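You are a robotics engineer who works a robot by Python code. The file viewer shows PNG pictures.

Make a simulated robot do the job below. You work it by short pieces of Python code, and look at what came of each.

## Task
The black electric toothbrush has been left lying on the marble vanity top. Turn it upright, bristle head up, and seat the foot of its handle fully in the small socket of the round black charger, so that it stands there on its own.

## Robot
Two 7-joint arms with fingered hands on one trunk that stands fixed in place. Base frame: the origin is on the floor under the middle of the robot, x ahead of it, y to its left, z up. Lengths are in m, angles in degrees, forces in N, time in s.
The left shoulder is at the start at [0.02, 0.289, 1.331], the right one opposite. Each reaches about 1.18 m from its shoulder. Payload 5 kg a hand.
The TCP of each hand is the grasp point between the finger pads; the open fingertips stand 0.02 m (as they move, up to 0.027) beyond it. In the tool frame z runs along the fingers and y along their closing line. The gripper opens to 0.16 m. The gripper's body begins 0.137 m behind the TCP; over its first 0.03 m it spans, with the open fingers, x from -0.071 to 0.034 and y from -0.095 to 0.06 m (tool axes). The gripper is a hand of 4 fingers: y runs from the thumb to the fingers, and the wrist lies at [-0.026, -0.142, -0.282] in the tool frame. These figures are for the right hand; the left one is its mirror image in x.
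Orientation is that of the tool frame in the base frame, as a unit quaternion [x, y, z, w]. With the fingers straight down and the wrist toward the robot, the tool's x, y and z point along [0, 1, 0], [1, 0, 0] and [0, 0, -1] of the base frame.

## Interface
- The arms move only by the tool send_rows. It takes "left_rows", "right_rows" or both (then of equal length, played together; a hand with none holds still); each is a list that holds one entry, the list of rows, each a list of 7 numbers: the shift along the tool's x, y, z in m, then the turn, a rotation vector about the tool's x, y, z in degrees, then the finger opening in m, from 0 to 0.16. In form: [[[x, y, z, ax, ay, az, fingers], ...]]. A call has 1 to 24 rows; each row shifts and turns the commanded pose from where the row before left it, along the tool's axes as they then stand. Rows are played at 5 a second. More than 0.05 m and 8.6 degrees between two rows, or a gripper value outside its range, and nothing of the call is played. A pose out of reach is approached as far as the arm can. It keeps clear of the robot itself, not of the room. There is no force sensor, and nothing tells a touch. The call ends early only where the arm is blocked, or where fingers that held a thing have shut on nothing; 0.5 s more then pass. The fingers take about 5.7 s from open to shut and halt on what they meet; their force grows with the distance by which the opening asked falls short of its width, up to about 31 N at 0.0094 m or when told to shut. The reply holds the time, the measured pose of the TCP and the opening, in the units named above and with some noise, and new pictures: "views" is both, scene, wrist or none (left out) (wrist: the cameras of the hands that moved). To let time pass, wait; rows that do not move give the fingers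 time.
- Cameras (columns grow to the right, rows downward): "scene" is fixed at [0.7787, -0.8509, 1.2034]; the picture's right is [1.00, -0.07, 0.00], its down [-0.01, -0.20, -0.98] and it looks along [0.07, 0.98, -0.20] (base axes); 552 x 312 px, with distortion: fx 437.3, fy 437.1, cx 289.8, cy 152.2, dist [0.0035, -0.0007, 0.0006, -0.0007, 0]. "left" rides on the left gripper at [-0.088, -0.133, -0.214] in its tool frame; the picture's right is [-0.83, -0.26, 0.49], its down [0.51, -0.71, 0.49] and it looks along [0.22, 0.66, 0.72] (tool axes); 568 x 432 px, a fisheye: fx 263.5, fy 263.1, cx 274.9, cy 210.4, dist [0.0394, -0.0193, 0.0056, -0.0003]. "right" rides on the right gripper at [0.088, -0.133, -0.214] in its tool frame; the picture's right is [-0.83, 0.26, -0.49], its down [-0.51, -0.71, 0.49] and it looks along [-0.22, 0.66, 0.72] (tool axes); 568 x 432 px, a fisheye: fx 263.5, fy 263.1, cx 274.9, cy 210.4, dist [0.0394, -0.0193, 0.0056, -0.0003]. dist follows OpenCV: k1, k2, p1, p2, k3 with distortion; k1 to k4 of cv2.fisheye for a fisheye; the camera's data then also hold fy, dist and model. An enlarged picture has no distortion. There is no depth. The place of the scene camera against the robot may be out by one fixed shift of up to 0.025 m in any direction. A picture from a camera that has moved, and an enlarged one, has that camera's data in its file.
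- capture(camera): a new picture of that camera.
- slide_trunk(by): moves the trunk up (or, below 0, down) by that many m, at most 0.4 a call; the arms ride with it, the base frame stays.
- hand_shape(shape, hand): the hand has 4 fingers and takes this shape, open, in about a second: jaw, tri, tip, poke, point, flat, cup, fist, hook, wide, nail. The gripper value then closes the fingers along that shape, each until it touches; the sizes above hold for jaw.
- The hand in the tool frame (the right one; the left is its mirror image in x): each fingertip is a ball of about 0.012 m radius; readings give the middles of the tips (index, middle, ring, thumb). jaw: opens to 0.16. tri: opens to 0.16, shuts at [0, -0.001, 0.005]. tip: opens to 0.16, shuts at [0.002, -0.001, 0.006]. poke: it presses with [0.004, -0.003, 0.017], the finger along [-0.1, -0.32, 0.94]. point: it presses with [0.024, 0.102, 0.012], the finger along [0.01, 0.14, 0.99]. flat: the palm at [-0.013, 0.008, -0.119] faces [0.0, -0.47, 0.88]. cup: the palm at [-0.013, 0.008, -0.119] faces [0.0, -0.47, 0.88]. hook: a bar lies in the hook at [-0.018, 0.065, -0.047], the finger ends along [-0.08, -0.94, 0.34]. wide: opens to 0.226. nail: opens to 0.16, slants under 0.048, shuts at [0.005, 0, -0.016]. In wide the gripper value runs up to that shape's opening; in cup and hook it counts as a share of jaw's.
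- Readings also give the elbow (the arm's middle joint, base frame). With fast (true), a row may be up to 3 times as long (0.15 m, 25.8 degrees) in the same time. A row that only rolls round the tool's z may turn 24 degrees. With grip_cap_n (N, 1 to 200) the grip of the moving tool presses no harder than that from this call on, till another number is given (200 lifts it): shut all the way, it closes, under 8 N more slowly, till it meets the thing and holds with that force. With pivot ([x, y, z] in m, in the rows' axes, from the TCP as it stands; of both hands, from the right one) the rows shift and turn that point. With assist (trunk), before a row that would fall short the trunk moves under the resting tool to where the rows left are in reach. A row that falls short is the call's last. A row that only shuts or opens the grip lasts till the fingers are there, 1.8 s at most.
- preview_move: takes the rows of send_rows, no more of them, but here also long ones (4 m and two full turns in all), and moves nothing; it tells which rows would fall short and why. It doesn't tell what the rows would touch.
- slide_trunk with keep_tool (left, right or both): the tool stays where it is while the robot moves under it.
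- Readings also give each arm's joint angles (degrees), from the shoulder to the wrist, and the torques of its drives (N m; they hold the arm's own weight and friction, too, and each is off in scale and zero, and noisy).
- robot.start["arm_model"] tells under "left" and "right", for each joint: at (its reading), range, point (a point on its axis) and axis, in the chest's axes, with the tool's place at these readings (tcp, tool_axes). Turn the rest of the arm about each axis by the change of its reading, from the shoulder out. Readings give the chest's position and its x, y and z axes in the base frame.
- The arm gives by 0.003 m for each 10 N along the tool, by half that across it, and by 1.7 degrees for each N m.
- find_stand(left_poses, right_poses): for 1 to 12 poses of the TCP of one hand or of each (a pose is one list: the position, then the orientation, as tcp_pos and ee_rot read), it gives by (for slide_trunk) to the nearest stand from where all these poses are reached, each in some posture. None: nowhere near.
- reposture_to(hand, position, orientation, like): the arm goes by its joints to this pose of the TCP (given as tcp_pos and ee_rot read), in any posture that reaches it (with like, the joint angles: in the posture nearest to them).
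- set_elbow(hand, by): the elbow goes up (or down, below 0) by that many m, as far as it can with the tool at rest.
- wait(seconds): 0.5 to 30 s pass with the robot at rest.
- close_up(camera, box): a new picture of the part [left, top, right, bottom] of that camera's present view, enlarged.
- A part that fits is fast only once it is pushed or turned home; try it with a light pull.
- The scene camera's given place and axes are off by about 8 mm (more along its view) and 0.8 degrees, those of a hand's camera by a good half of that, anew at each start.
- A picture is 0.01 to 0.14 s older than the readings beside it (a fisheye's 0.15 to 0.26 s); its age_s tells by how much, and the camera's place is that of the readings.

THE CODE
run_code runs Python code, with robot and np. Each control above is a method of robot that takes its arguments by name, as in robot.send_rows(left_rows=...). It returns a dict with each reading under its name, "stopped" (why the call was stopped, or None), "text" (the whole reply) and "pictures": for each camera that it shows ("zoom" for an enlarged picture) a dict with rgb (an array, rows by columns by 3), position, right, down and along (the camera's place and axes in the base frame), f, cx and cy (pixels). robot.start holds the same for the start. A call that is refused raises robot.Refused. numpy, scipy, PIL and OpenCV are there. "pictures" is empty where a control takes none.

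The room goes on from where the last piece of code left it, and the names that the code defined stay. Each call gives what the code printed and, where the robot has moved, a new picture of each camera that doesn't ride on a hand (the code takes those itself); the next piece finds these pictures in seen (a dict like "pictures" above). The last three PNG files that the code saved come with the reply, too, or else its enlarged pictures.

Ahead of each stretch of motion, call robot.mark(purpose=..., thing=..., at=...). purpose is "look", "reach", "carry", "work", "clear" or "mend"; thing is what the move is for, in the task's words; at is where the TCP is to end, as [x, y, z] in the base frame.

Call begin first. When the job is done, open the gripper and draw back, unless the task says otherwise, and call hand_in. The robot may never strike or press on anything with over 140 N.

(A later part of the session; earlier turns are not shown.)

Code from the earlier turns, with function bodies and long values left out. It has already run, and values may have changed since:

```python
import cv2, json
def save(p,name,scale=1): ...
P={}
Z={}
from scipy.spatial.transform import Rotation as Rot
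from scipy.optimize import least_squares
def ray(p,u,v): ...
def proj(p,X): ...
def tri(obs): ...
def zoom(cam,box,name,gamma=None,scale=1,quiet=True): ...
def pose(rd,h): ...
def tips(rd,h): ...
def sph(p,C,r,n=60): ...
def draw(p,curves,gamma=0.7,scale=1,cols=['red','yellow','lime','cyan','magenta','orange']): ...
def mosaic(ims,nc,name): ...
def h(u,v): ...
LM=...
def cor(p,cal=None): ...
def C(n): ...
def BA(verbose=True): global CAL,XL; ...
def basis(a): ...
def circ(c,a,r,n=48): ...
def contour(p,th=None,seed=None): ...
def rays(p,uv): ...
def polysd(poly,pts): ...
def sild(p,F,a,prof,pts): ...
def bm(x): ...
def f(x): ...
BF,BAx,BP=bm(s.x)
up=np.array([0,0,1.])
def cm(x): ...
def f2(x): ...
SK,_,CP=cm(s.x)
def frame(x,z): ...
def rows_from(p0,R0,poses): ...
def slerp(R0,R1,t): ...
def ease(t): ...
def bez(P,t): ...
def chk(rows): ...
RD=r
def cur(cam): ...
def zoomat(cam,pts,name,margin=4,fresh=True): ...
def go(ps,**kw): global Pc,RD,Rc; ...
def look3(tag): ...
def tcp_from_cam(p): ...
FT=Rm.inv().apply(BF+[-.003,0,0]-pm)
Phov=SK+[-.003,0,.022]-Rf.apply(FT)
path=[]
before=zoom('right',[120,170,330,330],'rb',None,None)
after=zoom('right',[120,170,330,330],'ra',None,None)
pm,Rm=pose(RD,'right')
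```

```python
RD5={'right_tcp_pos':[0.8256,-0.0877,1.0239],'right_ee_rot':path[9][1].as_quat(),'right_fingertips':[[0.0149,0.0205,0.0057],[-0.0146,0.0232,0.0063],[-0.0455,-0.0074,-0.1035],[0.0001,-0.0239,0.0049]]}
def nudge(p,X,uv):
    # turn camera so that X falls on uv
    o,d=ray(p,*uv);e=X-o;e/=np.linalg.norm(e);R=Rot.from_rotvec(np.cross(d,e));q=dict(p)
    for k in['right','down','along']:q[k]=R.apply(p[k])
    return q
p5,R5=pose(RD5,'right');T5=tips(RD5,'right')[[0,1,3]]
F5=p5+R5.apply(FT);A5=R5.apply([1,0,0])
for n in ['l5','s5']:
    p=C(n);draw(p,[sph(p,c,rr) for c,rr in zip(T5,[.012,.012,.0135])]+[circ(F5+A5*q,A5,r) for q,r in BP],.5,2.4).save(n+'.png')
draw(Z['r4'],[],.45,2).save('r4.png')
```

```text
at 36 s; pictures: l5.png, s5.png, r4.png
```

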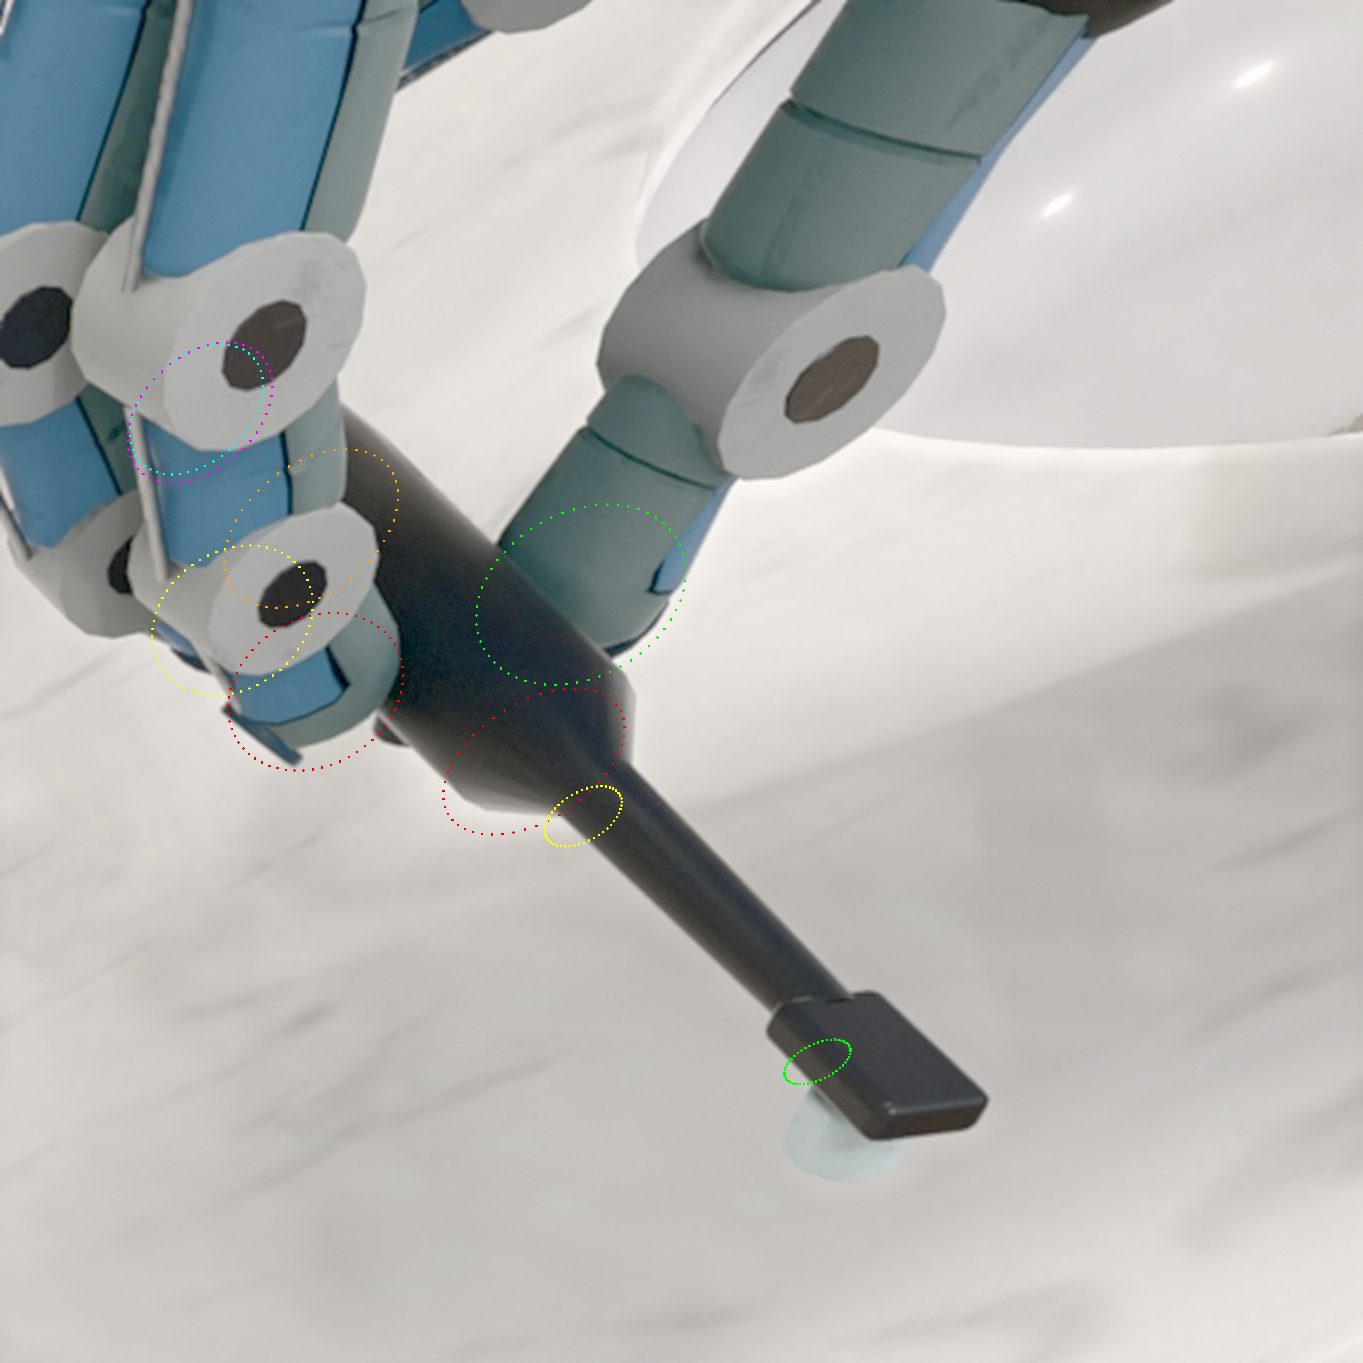

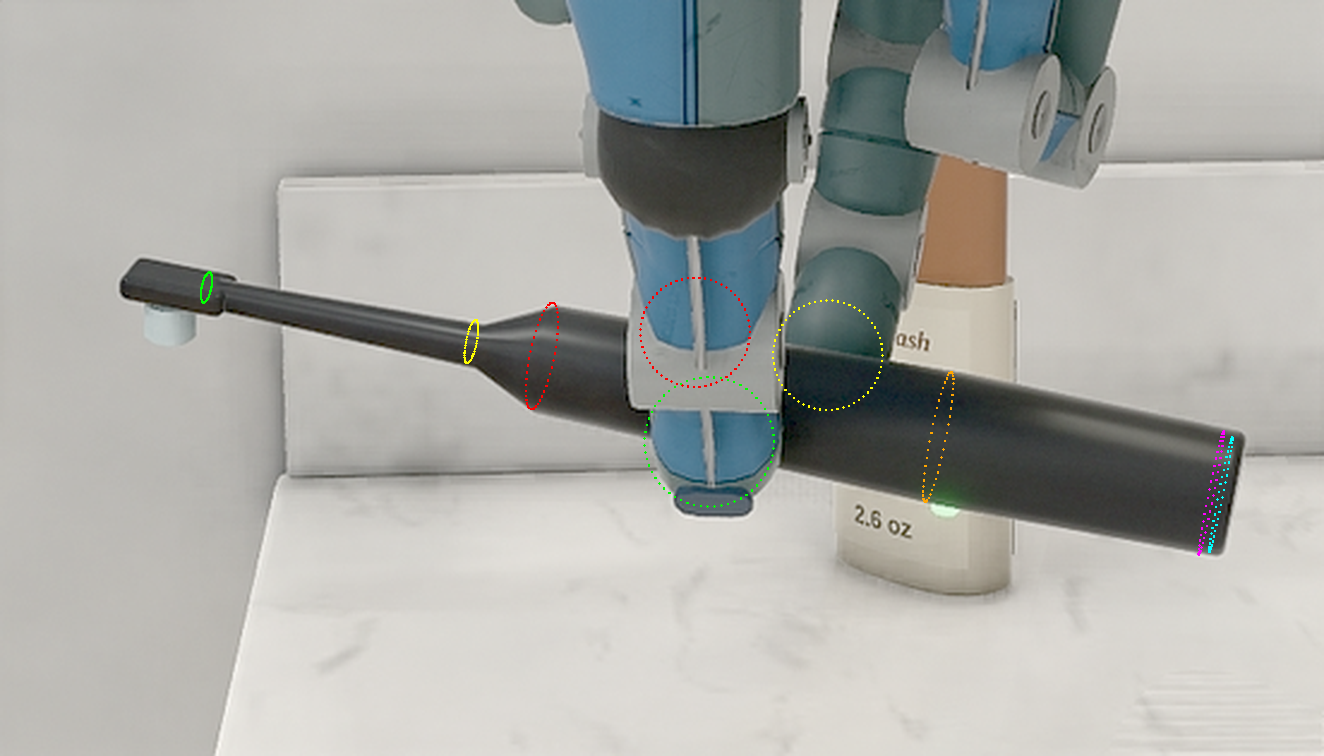

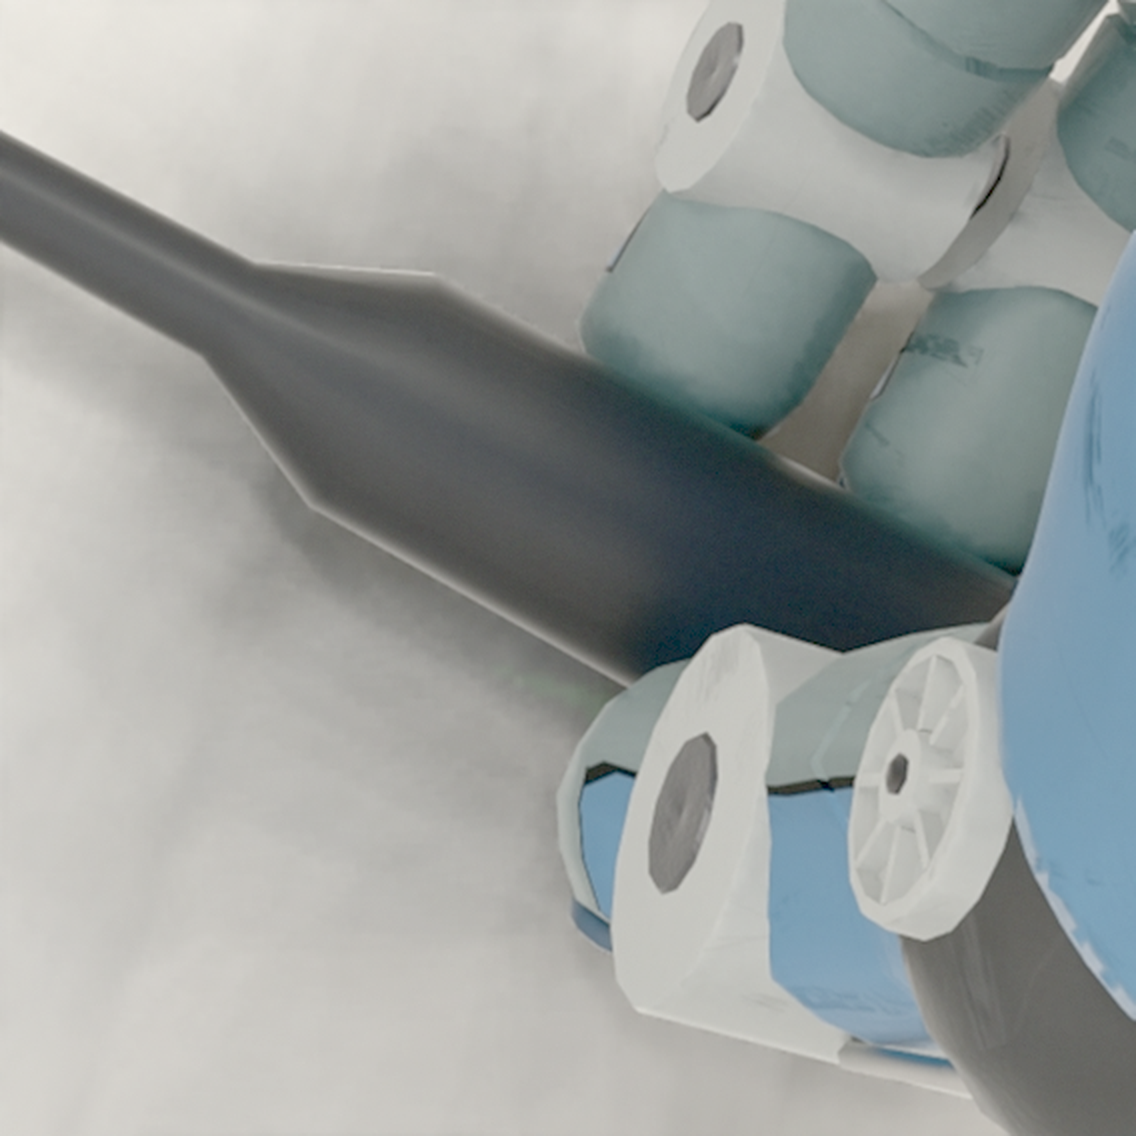

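```python
zoom('scene',[255,180,385,240],'s8',None,None)
zoom('left',[340,105,420,225],'l8',None,None)
zoom('right',[125,240,310,345],'r8',None,None)
zoom('left',[275,45,350,110],'l_out8',None,None)
def blob(p,uv,rad=12,th=70):
    g=cv2.cvtColor(p['rgb'],cv2.COLOR_RGB2GRAY);n,lab,st,ce=cv2.connectedComponentsWithStats((g<th).astype(np.uint8))
    ok=[i for i in range(1,n) if st[i,4]>15];i=min(ok,key=lambda i:np.linalg.norm(ce[i]-uv));return ce[i]
p=C('l_out8')
for k in ['o1','o2']:
    uv=proj(p,XL[k])[0];print(k,uv,blob(p,uv))
def fitbrush(cams,F0,A0,th=70,masks={}):
    cts=[]
    for p in cams:
        cts.append(contour(p,th))
    a,u,v=basis(np.array(A0,float))
    def m(x):
        A=a+u*x[3]+v*x[4];return x[:3],A/np.linalg.norm(A)
    def f(x):
        F,A=m(x);return np.concatenate([sild(p,F,A,BP,c) for p,c in zip(cams,cts)])
    x=[*F0,0,0]
    for fs in [15,4,1.2]:
        s=least_squares(f,x,x_scale=[.001]*3+[.01]*2,loss='cauchy',f_scale=fs);x=s.x
    print('med res',np.median(np.abs(s.fun)));return m(x)
F0=tri([(C('s7'),*h(941,432)),(C('l7'),*h(783,112)),(C('r7'),*h(1058,940))]);N0=tri([(C('s7'),*h(295,310)),(C('l7'),*h(703,711)),(C('r7'),*h(335,960))]);print(F0,N0)
cams=[C(n) for n in ['l8','r8','s8']]
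BF,BAx=fitbrush(cams,F0[0],N0[0]-F0[0]);print(BF,BAx,np.degrees(np.arctan2(BAx[1],BAx[0])))
mosaic([draw(p,[circ(BF+BAx*q,BAx,r) for q,r in BP],.6) for p in cams],2,'m1.png')
```

```text
o1 [131.7652 449.184 ] [134.4923 443.8385]
o2 [220.0321 386.8069] [222.7576 380.9167]
(array([ 0.9738, -0.1179,  0.9044]), [0.0012, 0.0018, 0.0028]) (array([ 0.8437, -0.0165,  0.8995]), [0.0006, 0.0009, 0.0013])
med res 1.5602238166933233
[ 0.9739 -0.1155  0.8997] [-0.7922  0.6102 -0.0124] 142.39551842646355
at 36 s; pictures: m1.png
```

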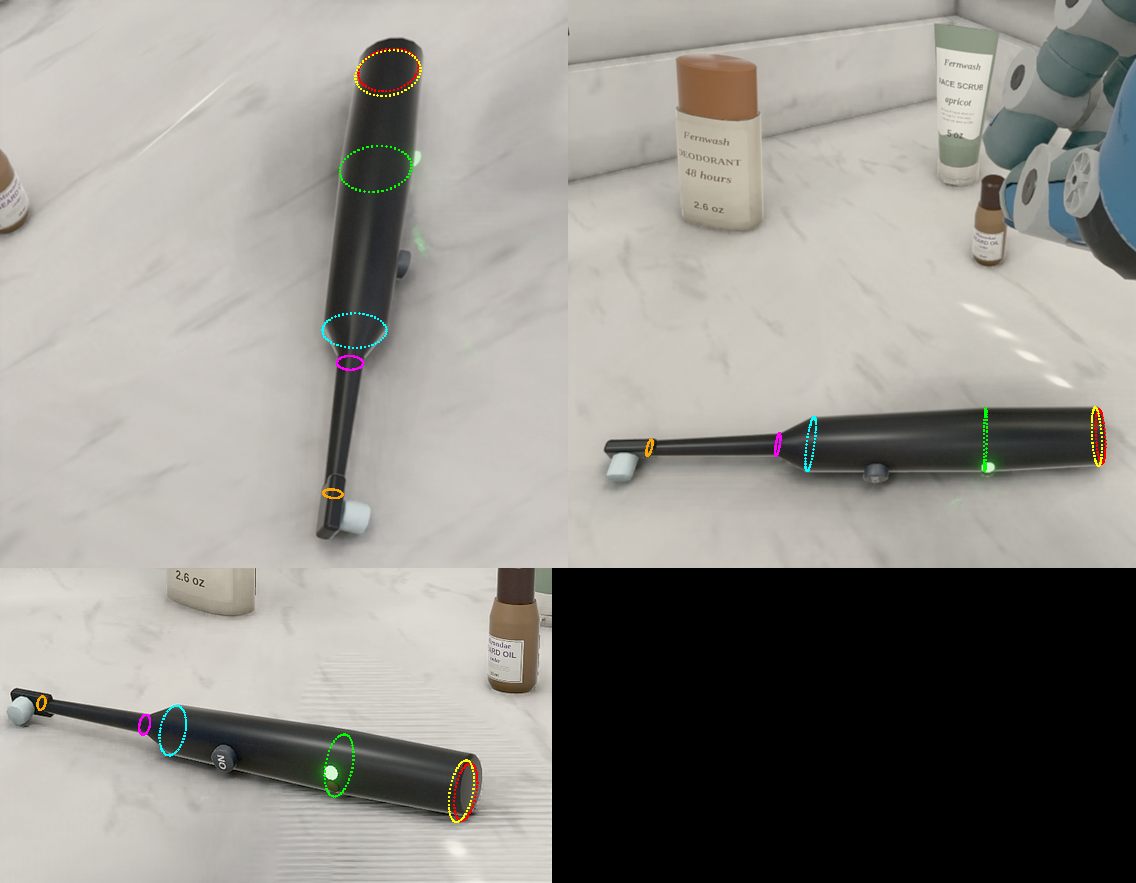

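```python
def applyd(p,d):
    q=dict(p);q['position']=p['position']+d[:3];R=Rot.from_rotvec(d[3:])
    for k in['right','down','along']:q[k]=R.apply(p[k])
    return q
def pnp(obs,sp=.003,sr=.006):
    def f(d): return np.concatenate([d[:3]/sp,d[3:]/sr]+[(proj(applyd(p,d),X)[0]-uv)/s for p,uv,X,s in obs])
    s=least_squares(f,np.zeros(6),x_scale=.001,loss='soft_l1');print('pnp',s.x[:3]*1000,np.degrees(s.x[3:]),'res',np.abs(s.fun[6:]).max().round(2));return s.x
def onz(p,u,v,z):
    o,d=ray(p,u,v);return o+d*(z-o[2])/d[2]
def track(old,new,uv,r=30,sr=40):
    g0=cv2.cvtColor(old['rgb'],cv2.COLOR_RGB2GRAY).astype(np.float32);g1=cv2.cvtColor(new['rgb'],cv2.COLOR_RGB2GRAY).astype(np.float32)
    t=cv2.getRectSubPix(g0,(2*r+1,2*r+1),tuple(map(float,uv)));w=cv2.getRectSubPix(g1,(2*(r+sr)+1,)*2,tuple(map(float,uv)))
    m=cv2.matchTemplate(w,t,cv2.TM_CCOEFF_NORMED);j,i=np.unravel_index(m.argmax(),m.shape)
    if not(0<i<2*sr and 0<j<2*sr):return None,0
    sx=.5*(m[j,i-1]-m[j,i+1])/(m[j,i-1]-2*m[j,i]+m[j,i+1]);sy=.5*(m[j-1,i]-m[j+1,i])/(m[j-1,i]-2*m[j,i]+m[j+1,i])
    return np.array(uv)+[i-sr+sx,j-sr+sy],m.max()
LBOX={'l_out':[275,45,350,110],'l_bot':[228,95,335,170],'l_ch':[385,60,430,100],'l_f':[220,175,280,235],'l_head':[470,210,512,252],'l_t':[272,335,332,395]}
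LF=[]
for k in LM:
    for o in LM[k]:
        if o[0] in ['l_out','l_bot','l_ch']:
            oo,d=ray(C(o[0]),o[1],o[2]);LF.append((o[0],o[1:3],oo+d*((XL[k]-oo)@d),110 if k=='sock' else 25))
LF.append(('l_f',(440,350),onz(C('l_f'),440,350,.947),40))
def onx(p,u,v,x):
    o,d=ray(p,u,v);return o+d*(x-o[0])/d[0]
LF.append(('l_head',(160,460),onx(C('l_head'),160,460,.71),50))
def regleft():
    new={n:zoom('left',b,'tmpL'+n,None,None) for n,b in LBOX.items() if n!='l_t'};obs=[]
    for n,uv,X,r in LF:
        w,sc=track(Z[n],new[n],uv,r)
        if sc>.9: obs.append((cor(new[n]),w,X,.6))
    print(len(obs),'of',len(LF));return pnp(obs)
DL=regleft()
p=C('r7')
DR=pnp([(p,h(685,16),XL['tubeL'],1),(p,h(831,38),XL['tubeR'],1),(p,h(172,426),XL['deo'],1),(p,h(246,328),XL['deoT'],1),(p,h(818,368),XL['cap'],1)])
cams=[applyd(C('l8'),DL),applyd(C('r8'),DR),C('s8')]
BF,BAx=fitbrush(cams,BF,BAx);print(BF,BAx,np.degrees(np.arctan2(BAx[1],BAx[0])))
BT=tri([(applyd(C('l7'),DL),*h(816,530)),(applyd(C('r7'),DR),*h(555,1034)),(C('s7'),*h(444,386))]);print('button',BT,(BT[0]-BF)@BAx)
mosaic([draw(p,[circ(BF+BAx*q,BAx,r) for q,r in BP],.6) for p in cams],2,'m1.png')
```

```text
12 of 12
pnp [-0.736   0.8876 -1.225 ] [ 0.1249 -0.036   0.0252] res 0.14
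pnp [-0.2654 -0.5582  0.9556] [-0.1666 -0.2718  0.0759] res 1.59
med res 1.7066256270755673
[ 0.975  -0.1164  0.9013] [-0.7883  0.6147 -0.0255] 142.0534603932947
button (array([ 0.8746, -0.058 ,  0.8936]), [0.001, 0.0009, 0.0013]) 0.11520165431589459
at 36 s; pictures: m1.png
```

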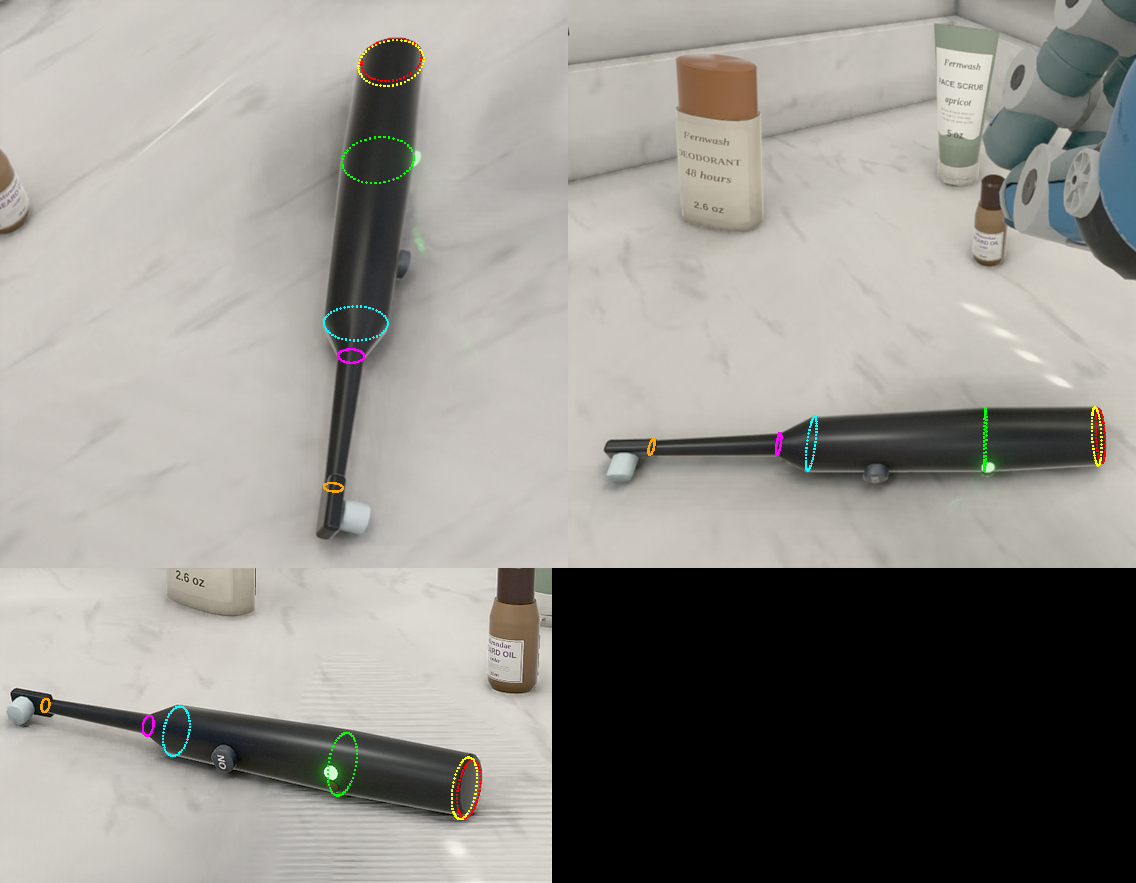

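```python
SG=0.094
Rg=frame(BAx,[0,0,-1])*Rot.from_rotvec([-np.radians(2.5),0,0])
print('thumb/finger dz',Rg.apply([[0,-.025,.0047],[0,.024,.006]]))
G=BF+BAx*SG;Pg=G-Rg.apply([0,0,.0055]);Pg[2]=0.9062;Pg+=[-.002,0,0];print(G,Pg)
Pc,Rc=pose(RD,'right');p0,R0=Pc.copy(),Rc
Ph=Pg+[0,0,.012]
print(np.degrees((R0.inv()*Rg).magnitude()))
N=17;ps=[(bez([p0,Ph+[0,-.01,.14],Ph+[0,0,.07],Ph],ease(i/N)),slerp(R0,Rg,ease(i/N/.75)),.048*min(1,i/10)) for i in range(1,N+1)]
rows=rows_from(Pc,Rc,ps);chk(rows);pv=robot.preview_move(right_rows=[rows]);print(pv['text'])
if 'every row is in reach' in pv['text']:
    robot.mark(purpose='mend',thing='black electric toothbrush',at=[float(v) for v in Pg])
    go(ps)
    def look3(tag):
        global DL
        DL=regleft()
        T=tips(RD,'right')[[0,1,3]]
        zoomat('scene',list(T)+[BF+BAx*.05,BF+BAx*.155],'s'+tag,10)
        zoomat('left',list(T)+[BF+BAx*.06,BF+BAx*.165],'l'+tag,12)
        zoomat('right',list(T)+[BF+BAx*.17],'r'+tag,16)
        for n in ['l'+tag,'r'+tag,'s'+tag]:
            p=C(n)
            if n[0]=='l':p=applyd(p,DL)
            draw(p,[sph(p,c,rr) for c,rr in zip(T,[.0113,.0113,.0135])]+[circ(BF+BAx*q,BAx,r) for q,r in BP],.6,2).save(n+'.png')
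        print(tcp_from_cam(Z['r'+tag])[0])
    look3('9')
```

```text
thumb/finger dz [[-0.0151 -0.0196 -0.0058]
 [ 0.015   0.019  -0.0049]]
[ 0.9009 -0.0586  0.8989] [ 0.8986 -0.0587  0.9062]
45.96531648140285
17 max step 0.016445822882700092 5.394516792051912
every row is in reach
right fingertips at the last pose, as now bent (base frame): [[0.893, -0.042, 0.914], [0.918, -0.061, 0.914], [0.925, -0.094, 1.016], [0.894, -0.065, 0.915]]
17 max step 0.016445822882700092 5.394516792051912
stopped None t 40.7
tcp [ 0.9001 -0.0572  0.9196] err mm [1.5028 1.4932 1.4   ] rot err [-0.2274 -0.1459 -0.1582]
right_opening 0.0489
right_fingertips [[0.0145, 0.0349, 0.0064], [-0.0148, 0.0364, 0.0055], [-0.0438, -0.0101, -0.0874], [0.0003, -0.0369, 0.0035]]
right_joint angles [104.7, -0.6, 15.8, 51.5, 28.9, -29.0, -74.1]
right_joint torques [57.83, 3.23, 6.96, -20.76, 2.19, 0.86, 0.3]
right_elbow [0.4569, -0.2748, 1.4169]
11 of 12
pnp [-0.3991  0.6848  0.4862] [ 0.1627  0.1081 -0.0018] res 0.5
[ 0.8998 -0.0578  0.9186]
at 41 s; pictures: scene, l9.png, r9.png, s9.png
```

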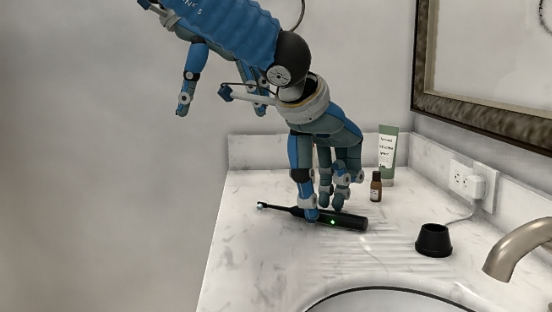

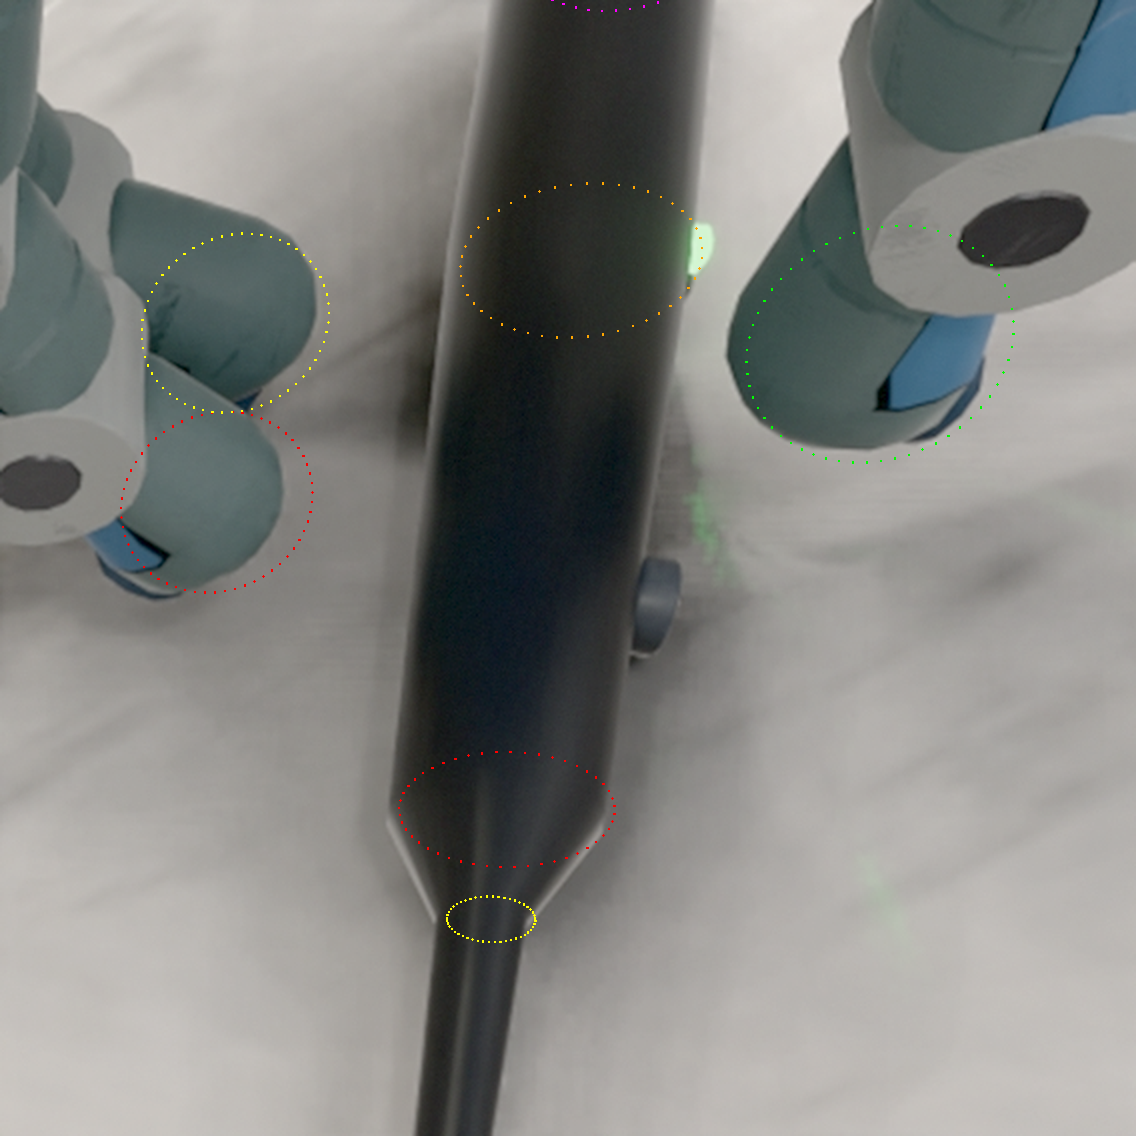

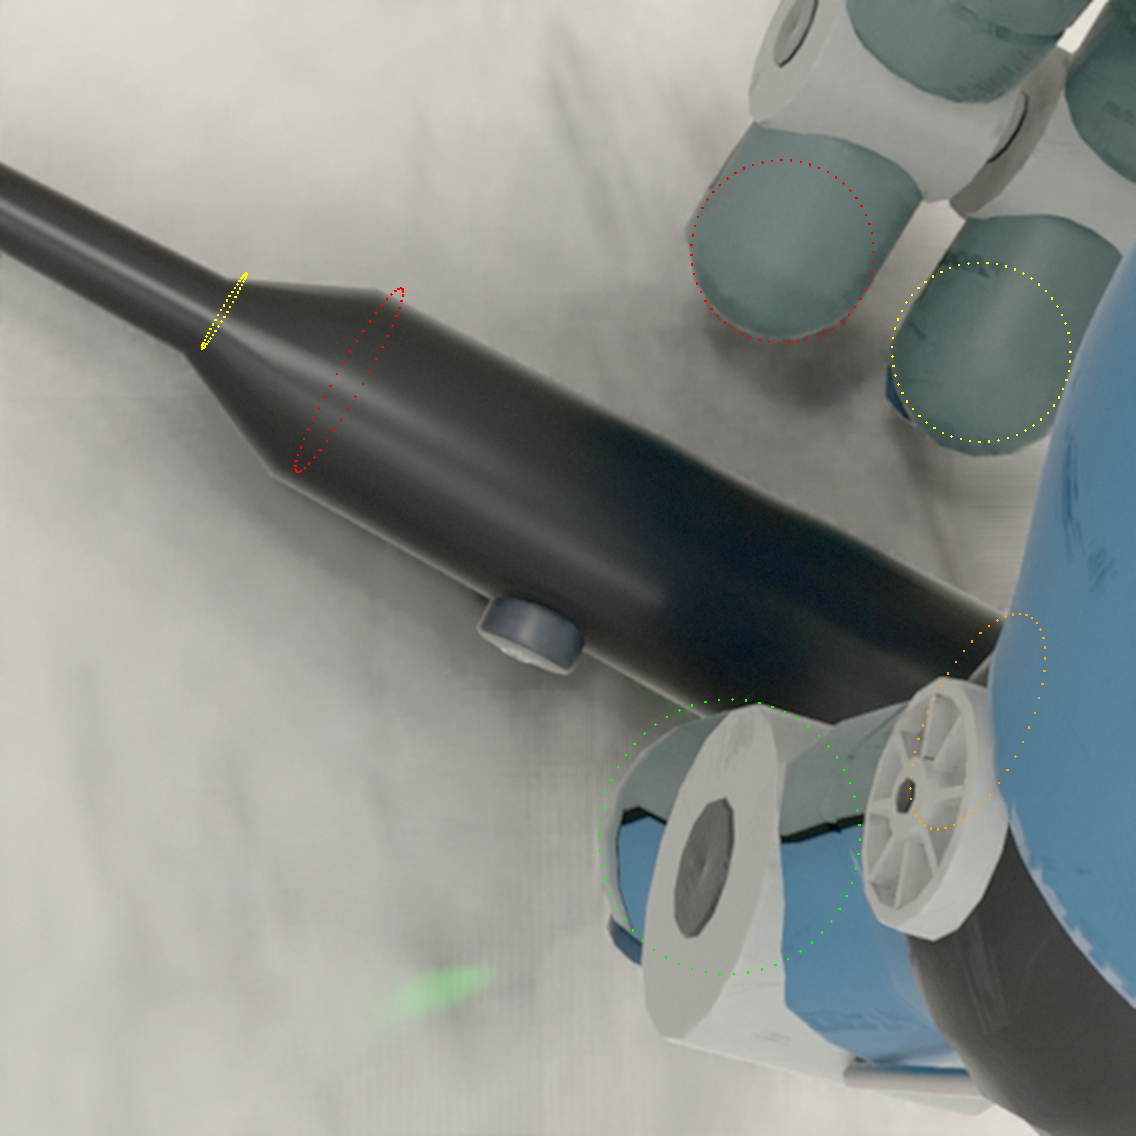

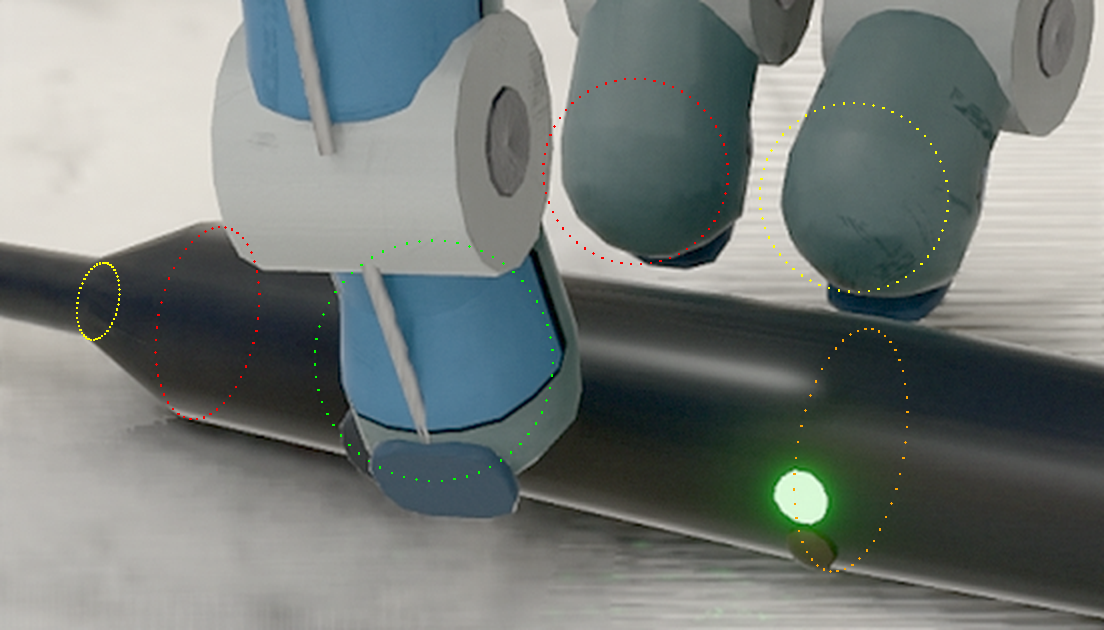

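```python
pm=tcp_from_cam(Z['r9'])[0]
a=Pc.copy();d=Rg.apply([.001,-.002,0]);d[2]=0.9060-0.9190
N=5
go([(a+d*[ease(i/3),ease(i/3),ease(i/N)],Rg,.048-.015*i/N) for i in range(1,N+1)])
look3('10')
```

```text
5 max step 0.003891314369655634 8.095083147781905e-15
stopped None t 42.3
tcp [ 0.8963 -0.0593  0.9063] err mm [-0.2819  0.3555  1.1   ] rot err [-0.2297 -0.1479 -0.0498]
right_opening 0.0332
right_fingertips [[0.0152, 0.0256, 0.0043], [-0.0156, 0.0256, 0.0048], [-0.0455, -0.0106, -0.0928], [0.0014, -0.0231, 0.0037]]
right_joint angles [103.6, -0.3, 16.3, 51.5, 28.8, -28.2, -74.9]
right_joint torques [58.43, 2.71, 6.72, -20.71, 2.22, 1.19, 0.24]
right_elbow [0.4597, -0.2786, 1.406]
11 of 12
pnp [-0.3905  0.8763  0.39  ] [ 0.1436  0.0984 -0.0158] res 0.69
[ 0.8959 -0.059   0.9063]
at 42 s; pictures: scene, l10.png, r10.png, s10.png
```

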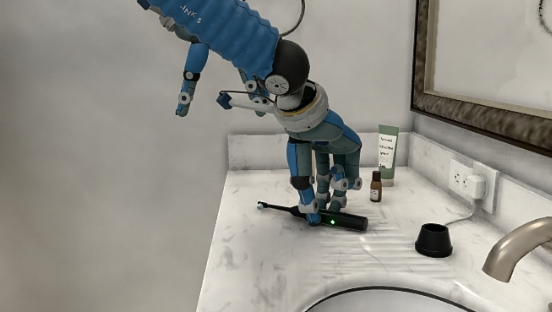

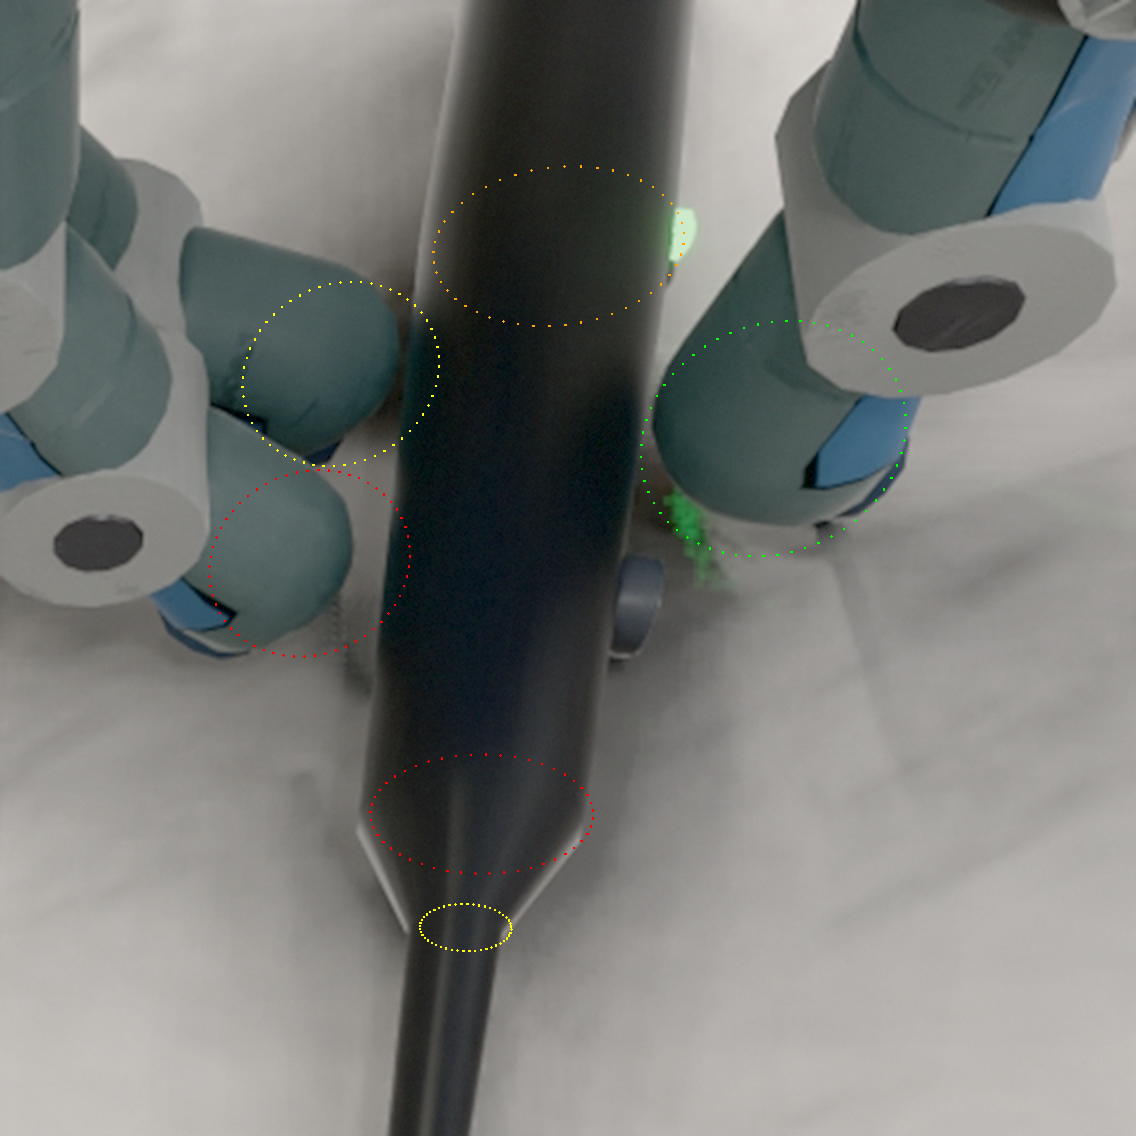

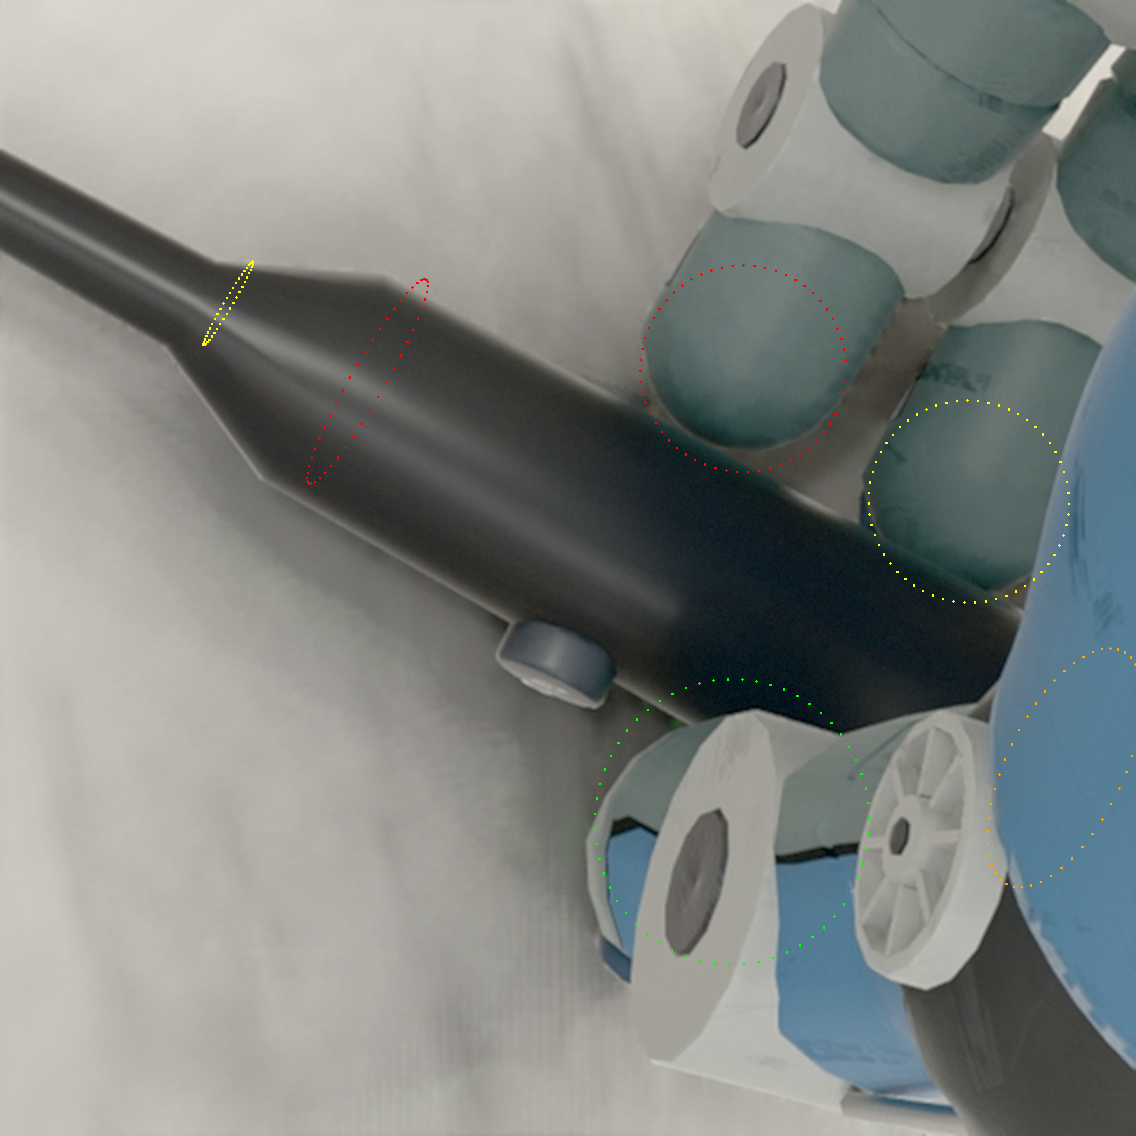

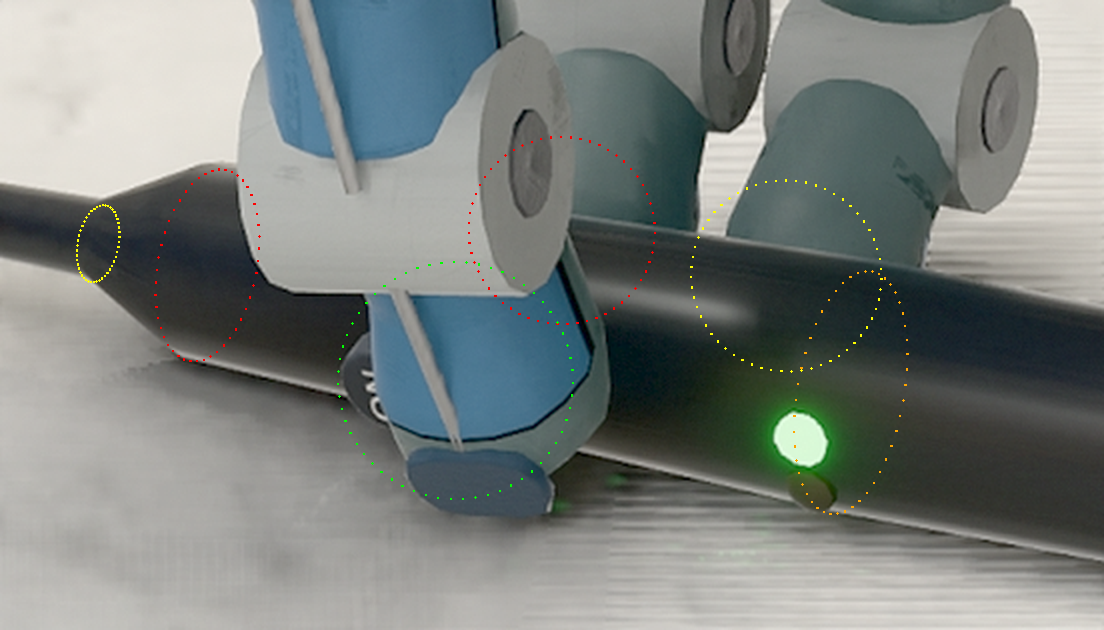

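```python
go([(Pc.copy(),Rg,0),(Pc.copy(),Rg,0)],grip_cap_n=7)
look3('11')
```

```text
2 max step 0.0 0.0
stopped None t 43.7
tcp [ 0.8969 -0.0589  0.907 ] err mm [0.3181 0.7555 1.8   ] rot err [-0.2297 -0.1479 -0.0498]
right_opening 0.026
right_fingertips [[0.0152, 0.0243, 0.0062], [-0.0146, 0.0236, 0.0056], [-0.045, -0.0082, -0.1028], [0.0006, -0.0242, 0.0037]]
right_joint angles [103.7, -0.3, 16.3, 51.5, 28.8, -28.2, -74.9]
right_joint torques [55.15, 3.73, 7.29, -20.24, 2.1, 1.07, 0.3]
right_elbow [0.4623, -0.2756, 1.4062]
11 of 12
pnp [-0.331   0.7149  0.3966] [ 0.148   0.1056 -0.0115] res 0.52
[ 0.8983 -0.0597  0.907 ]
at 44 s; pictures: scene, l11.png, r11.png, s11.png
```

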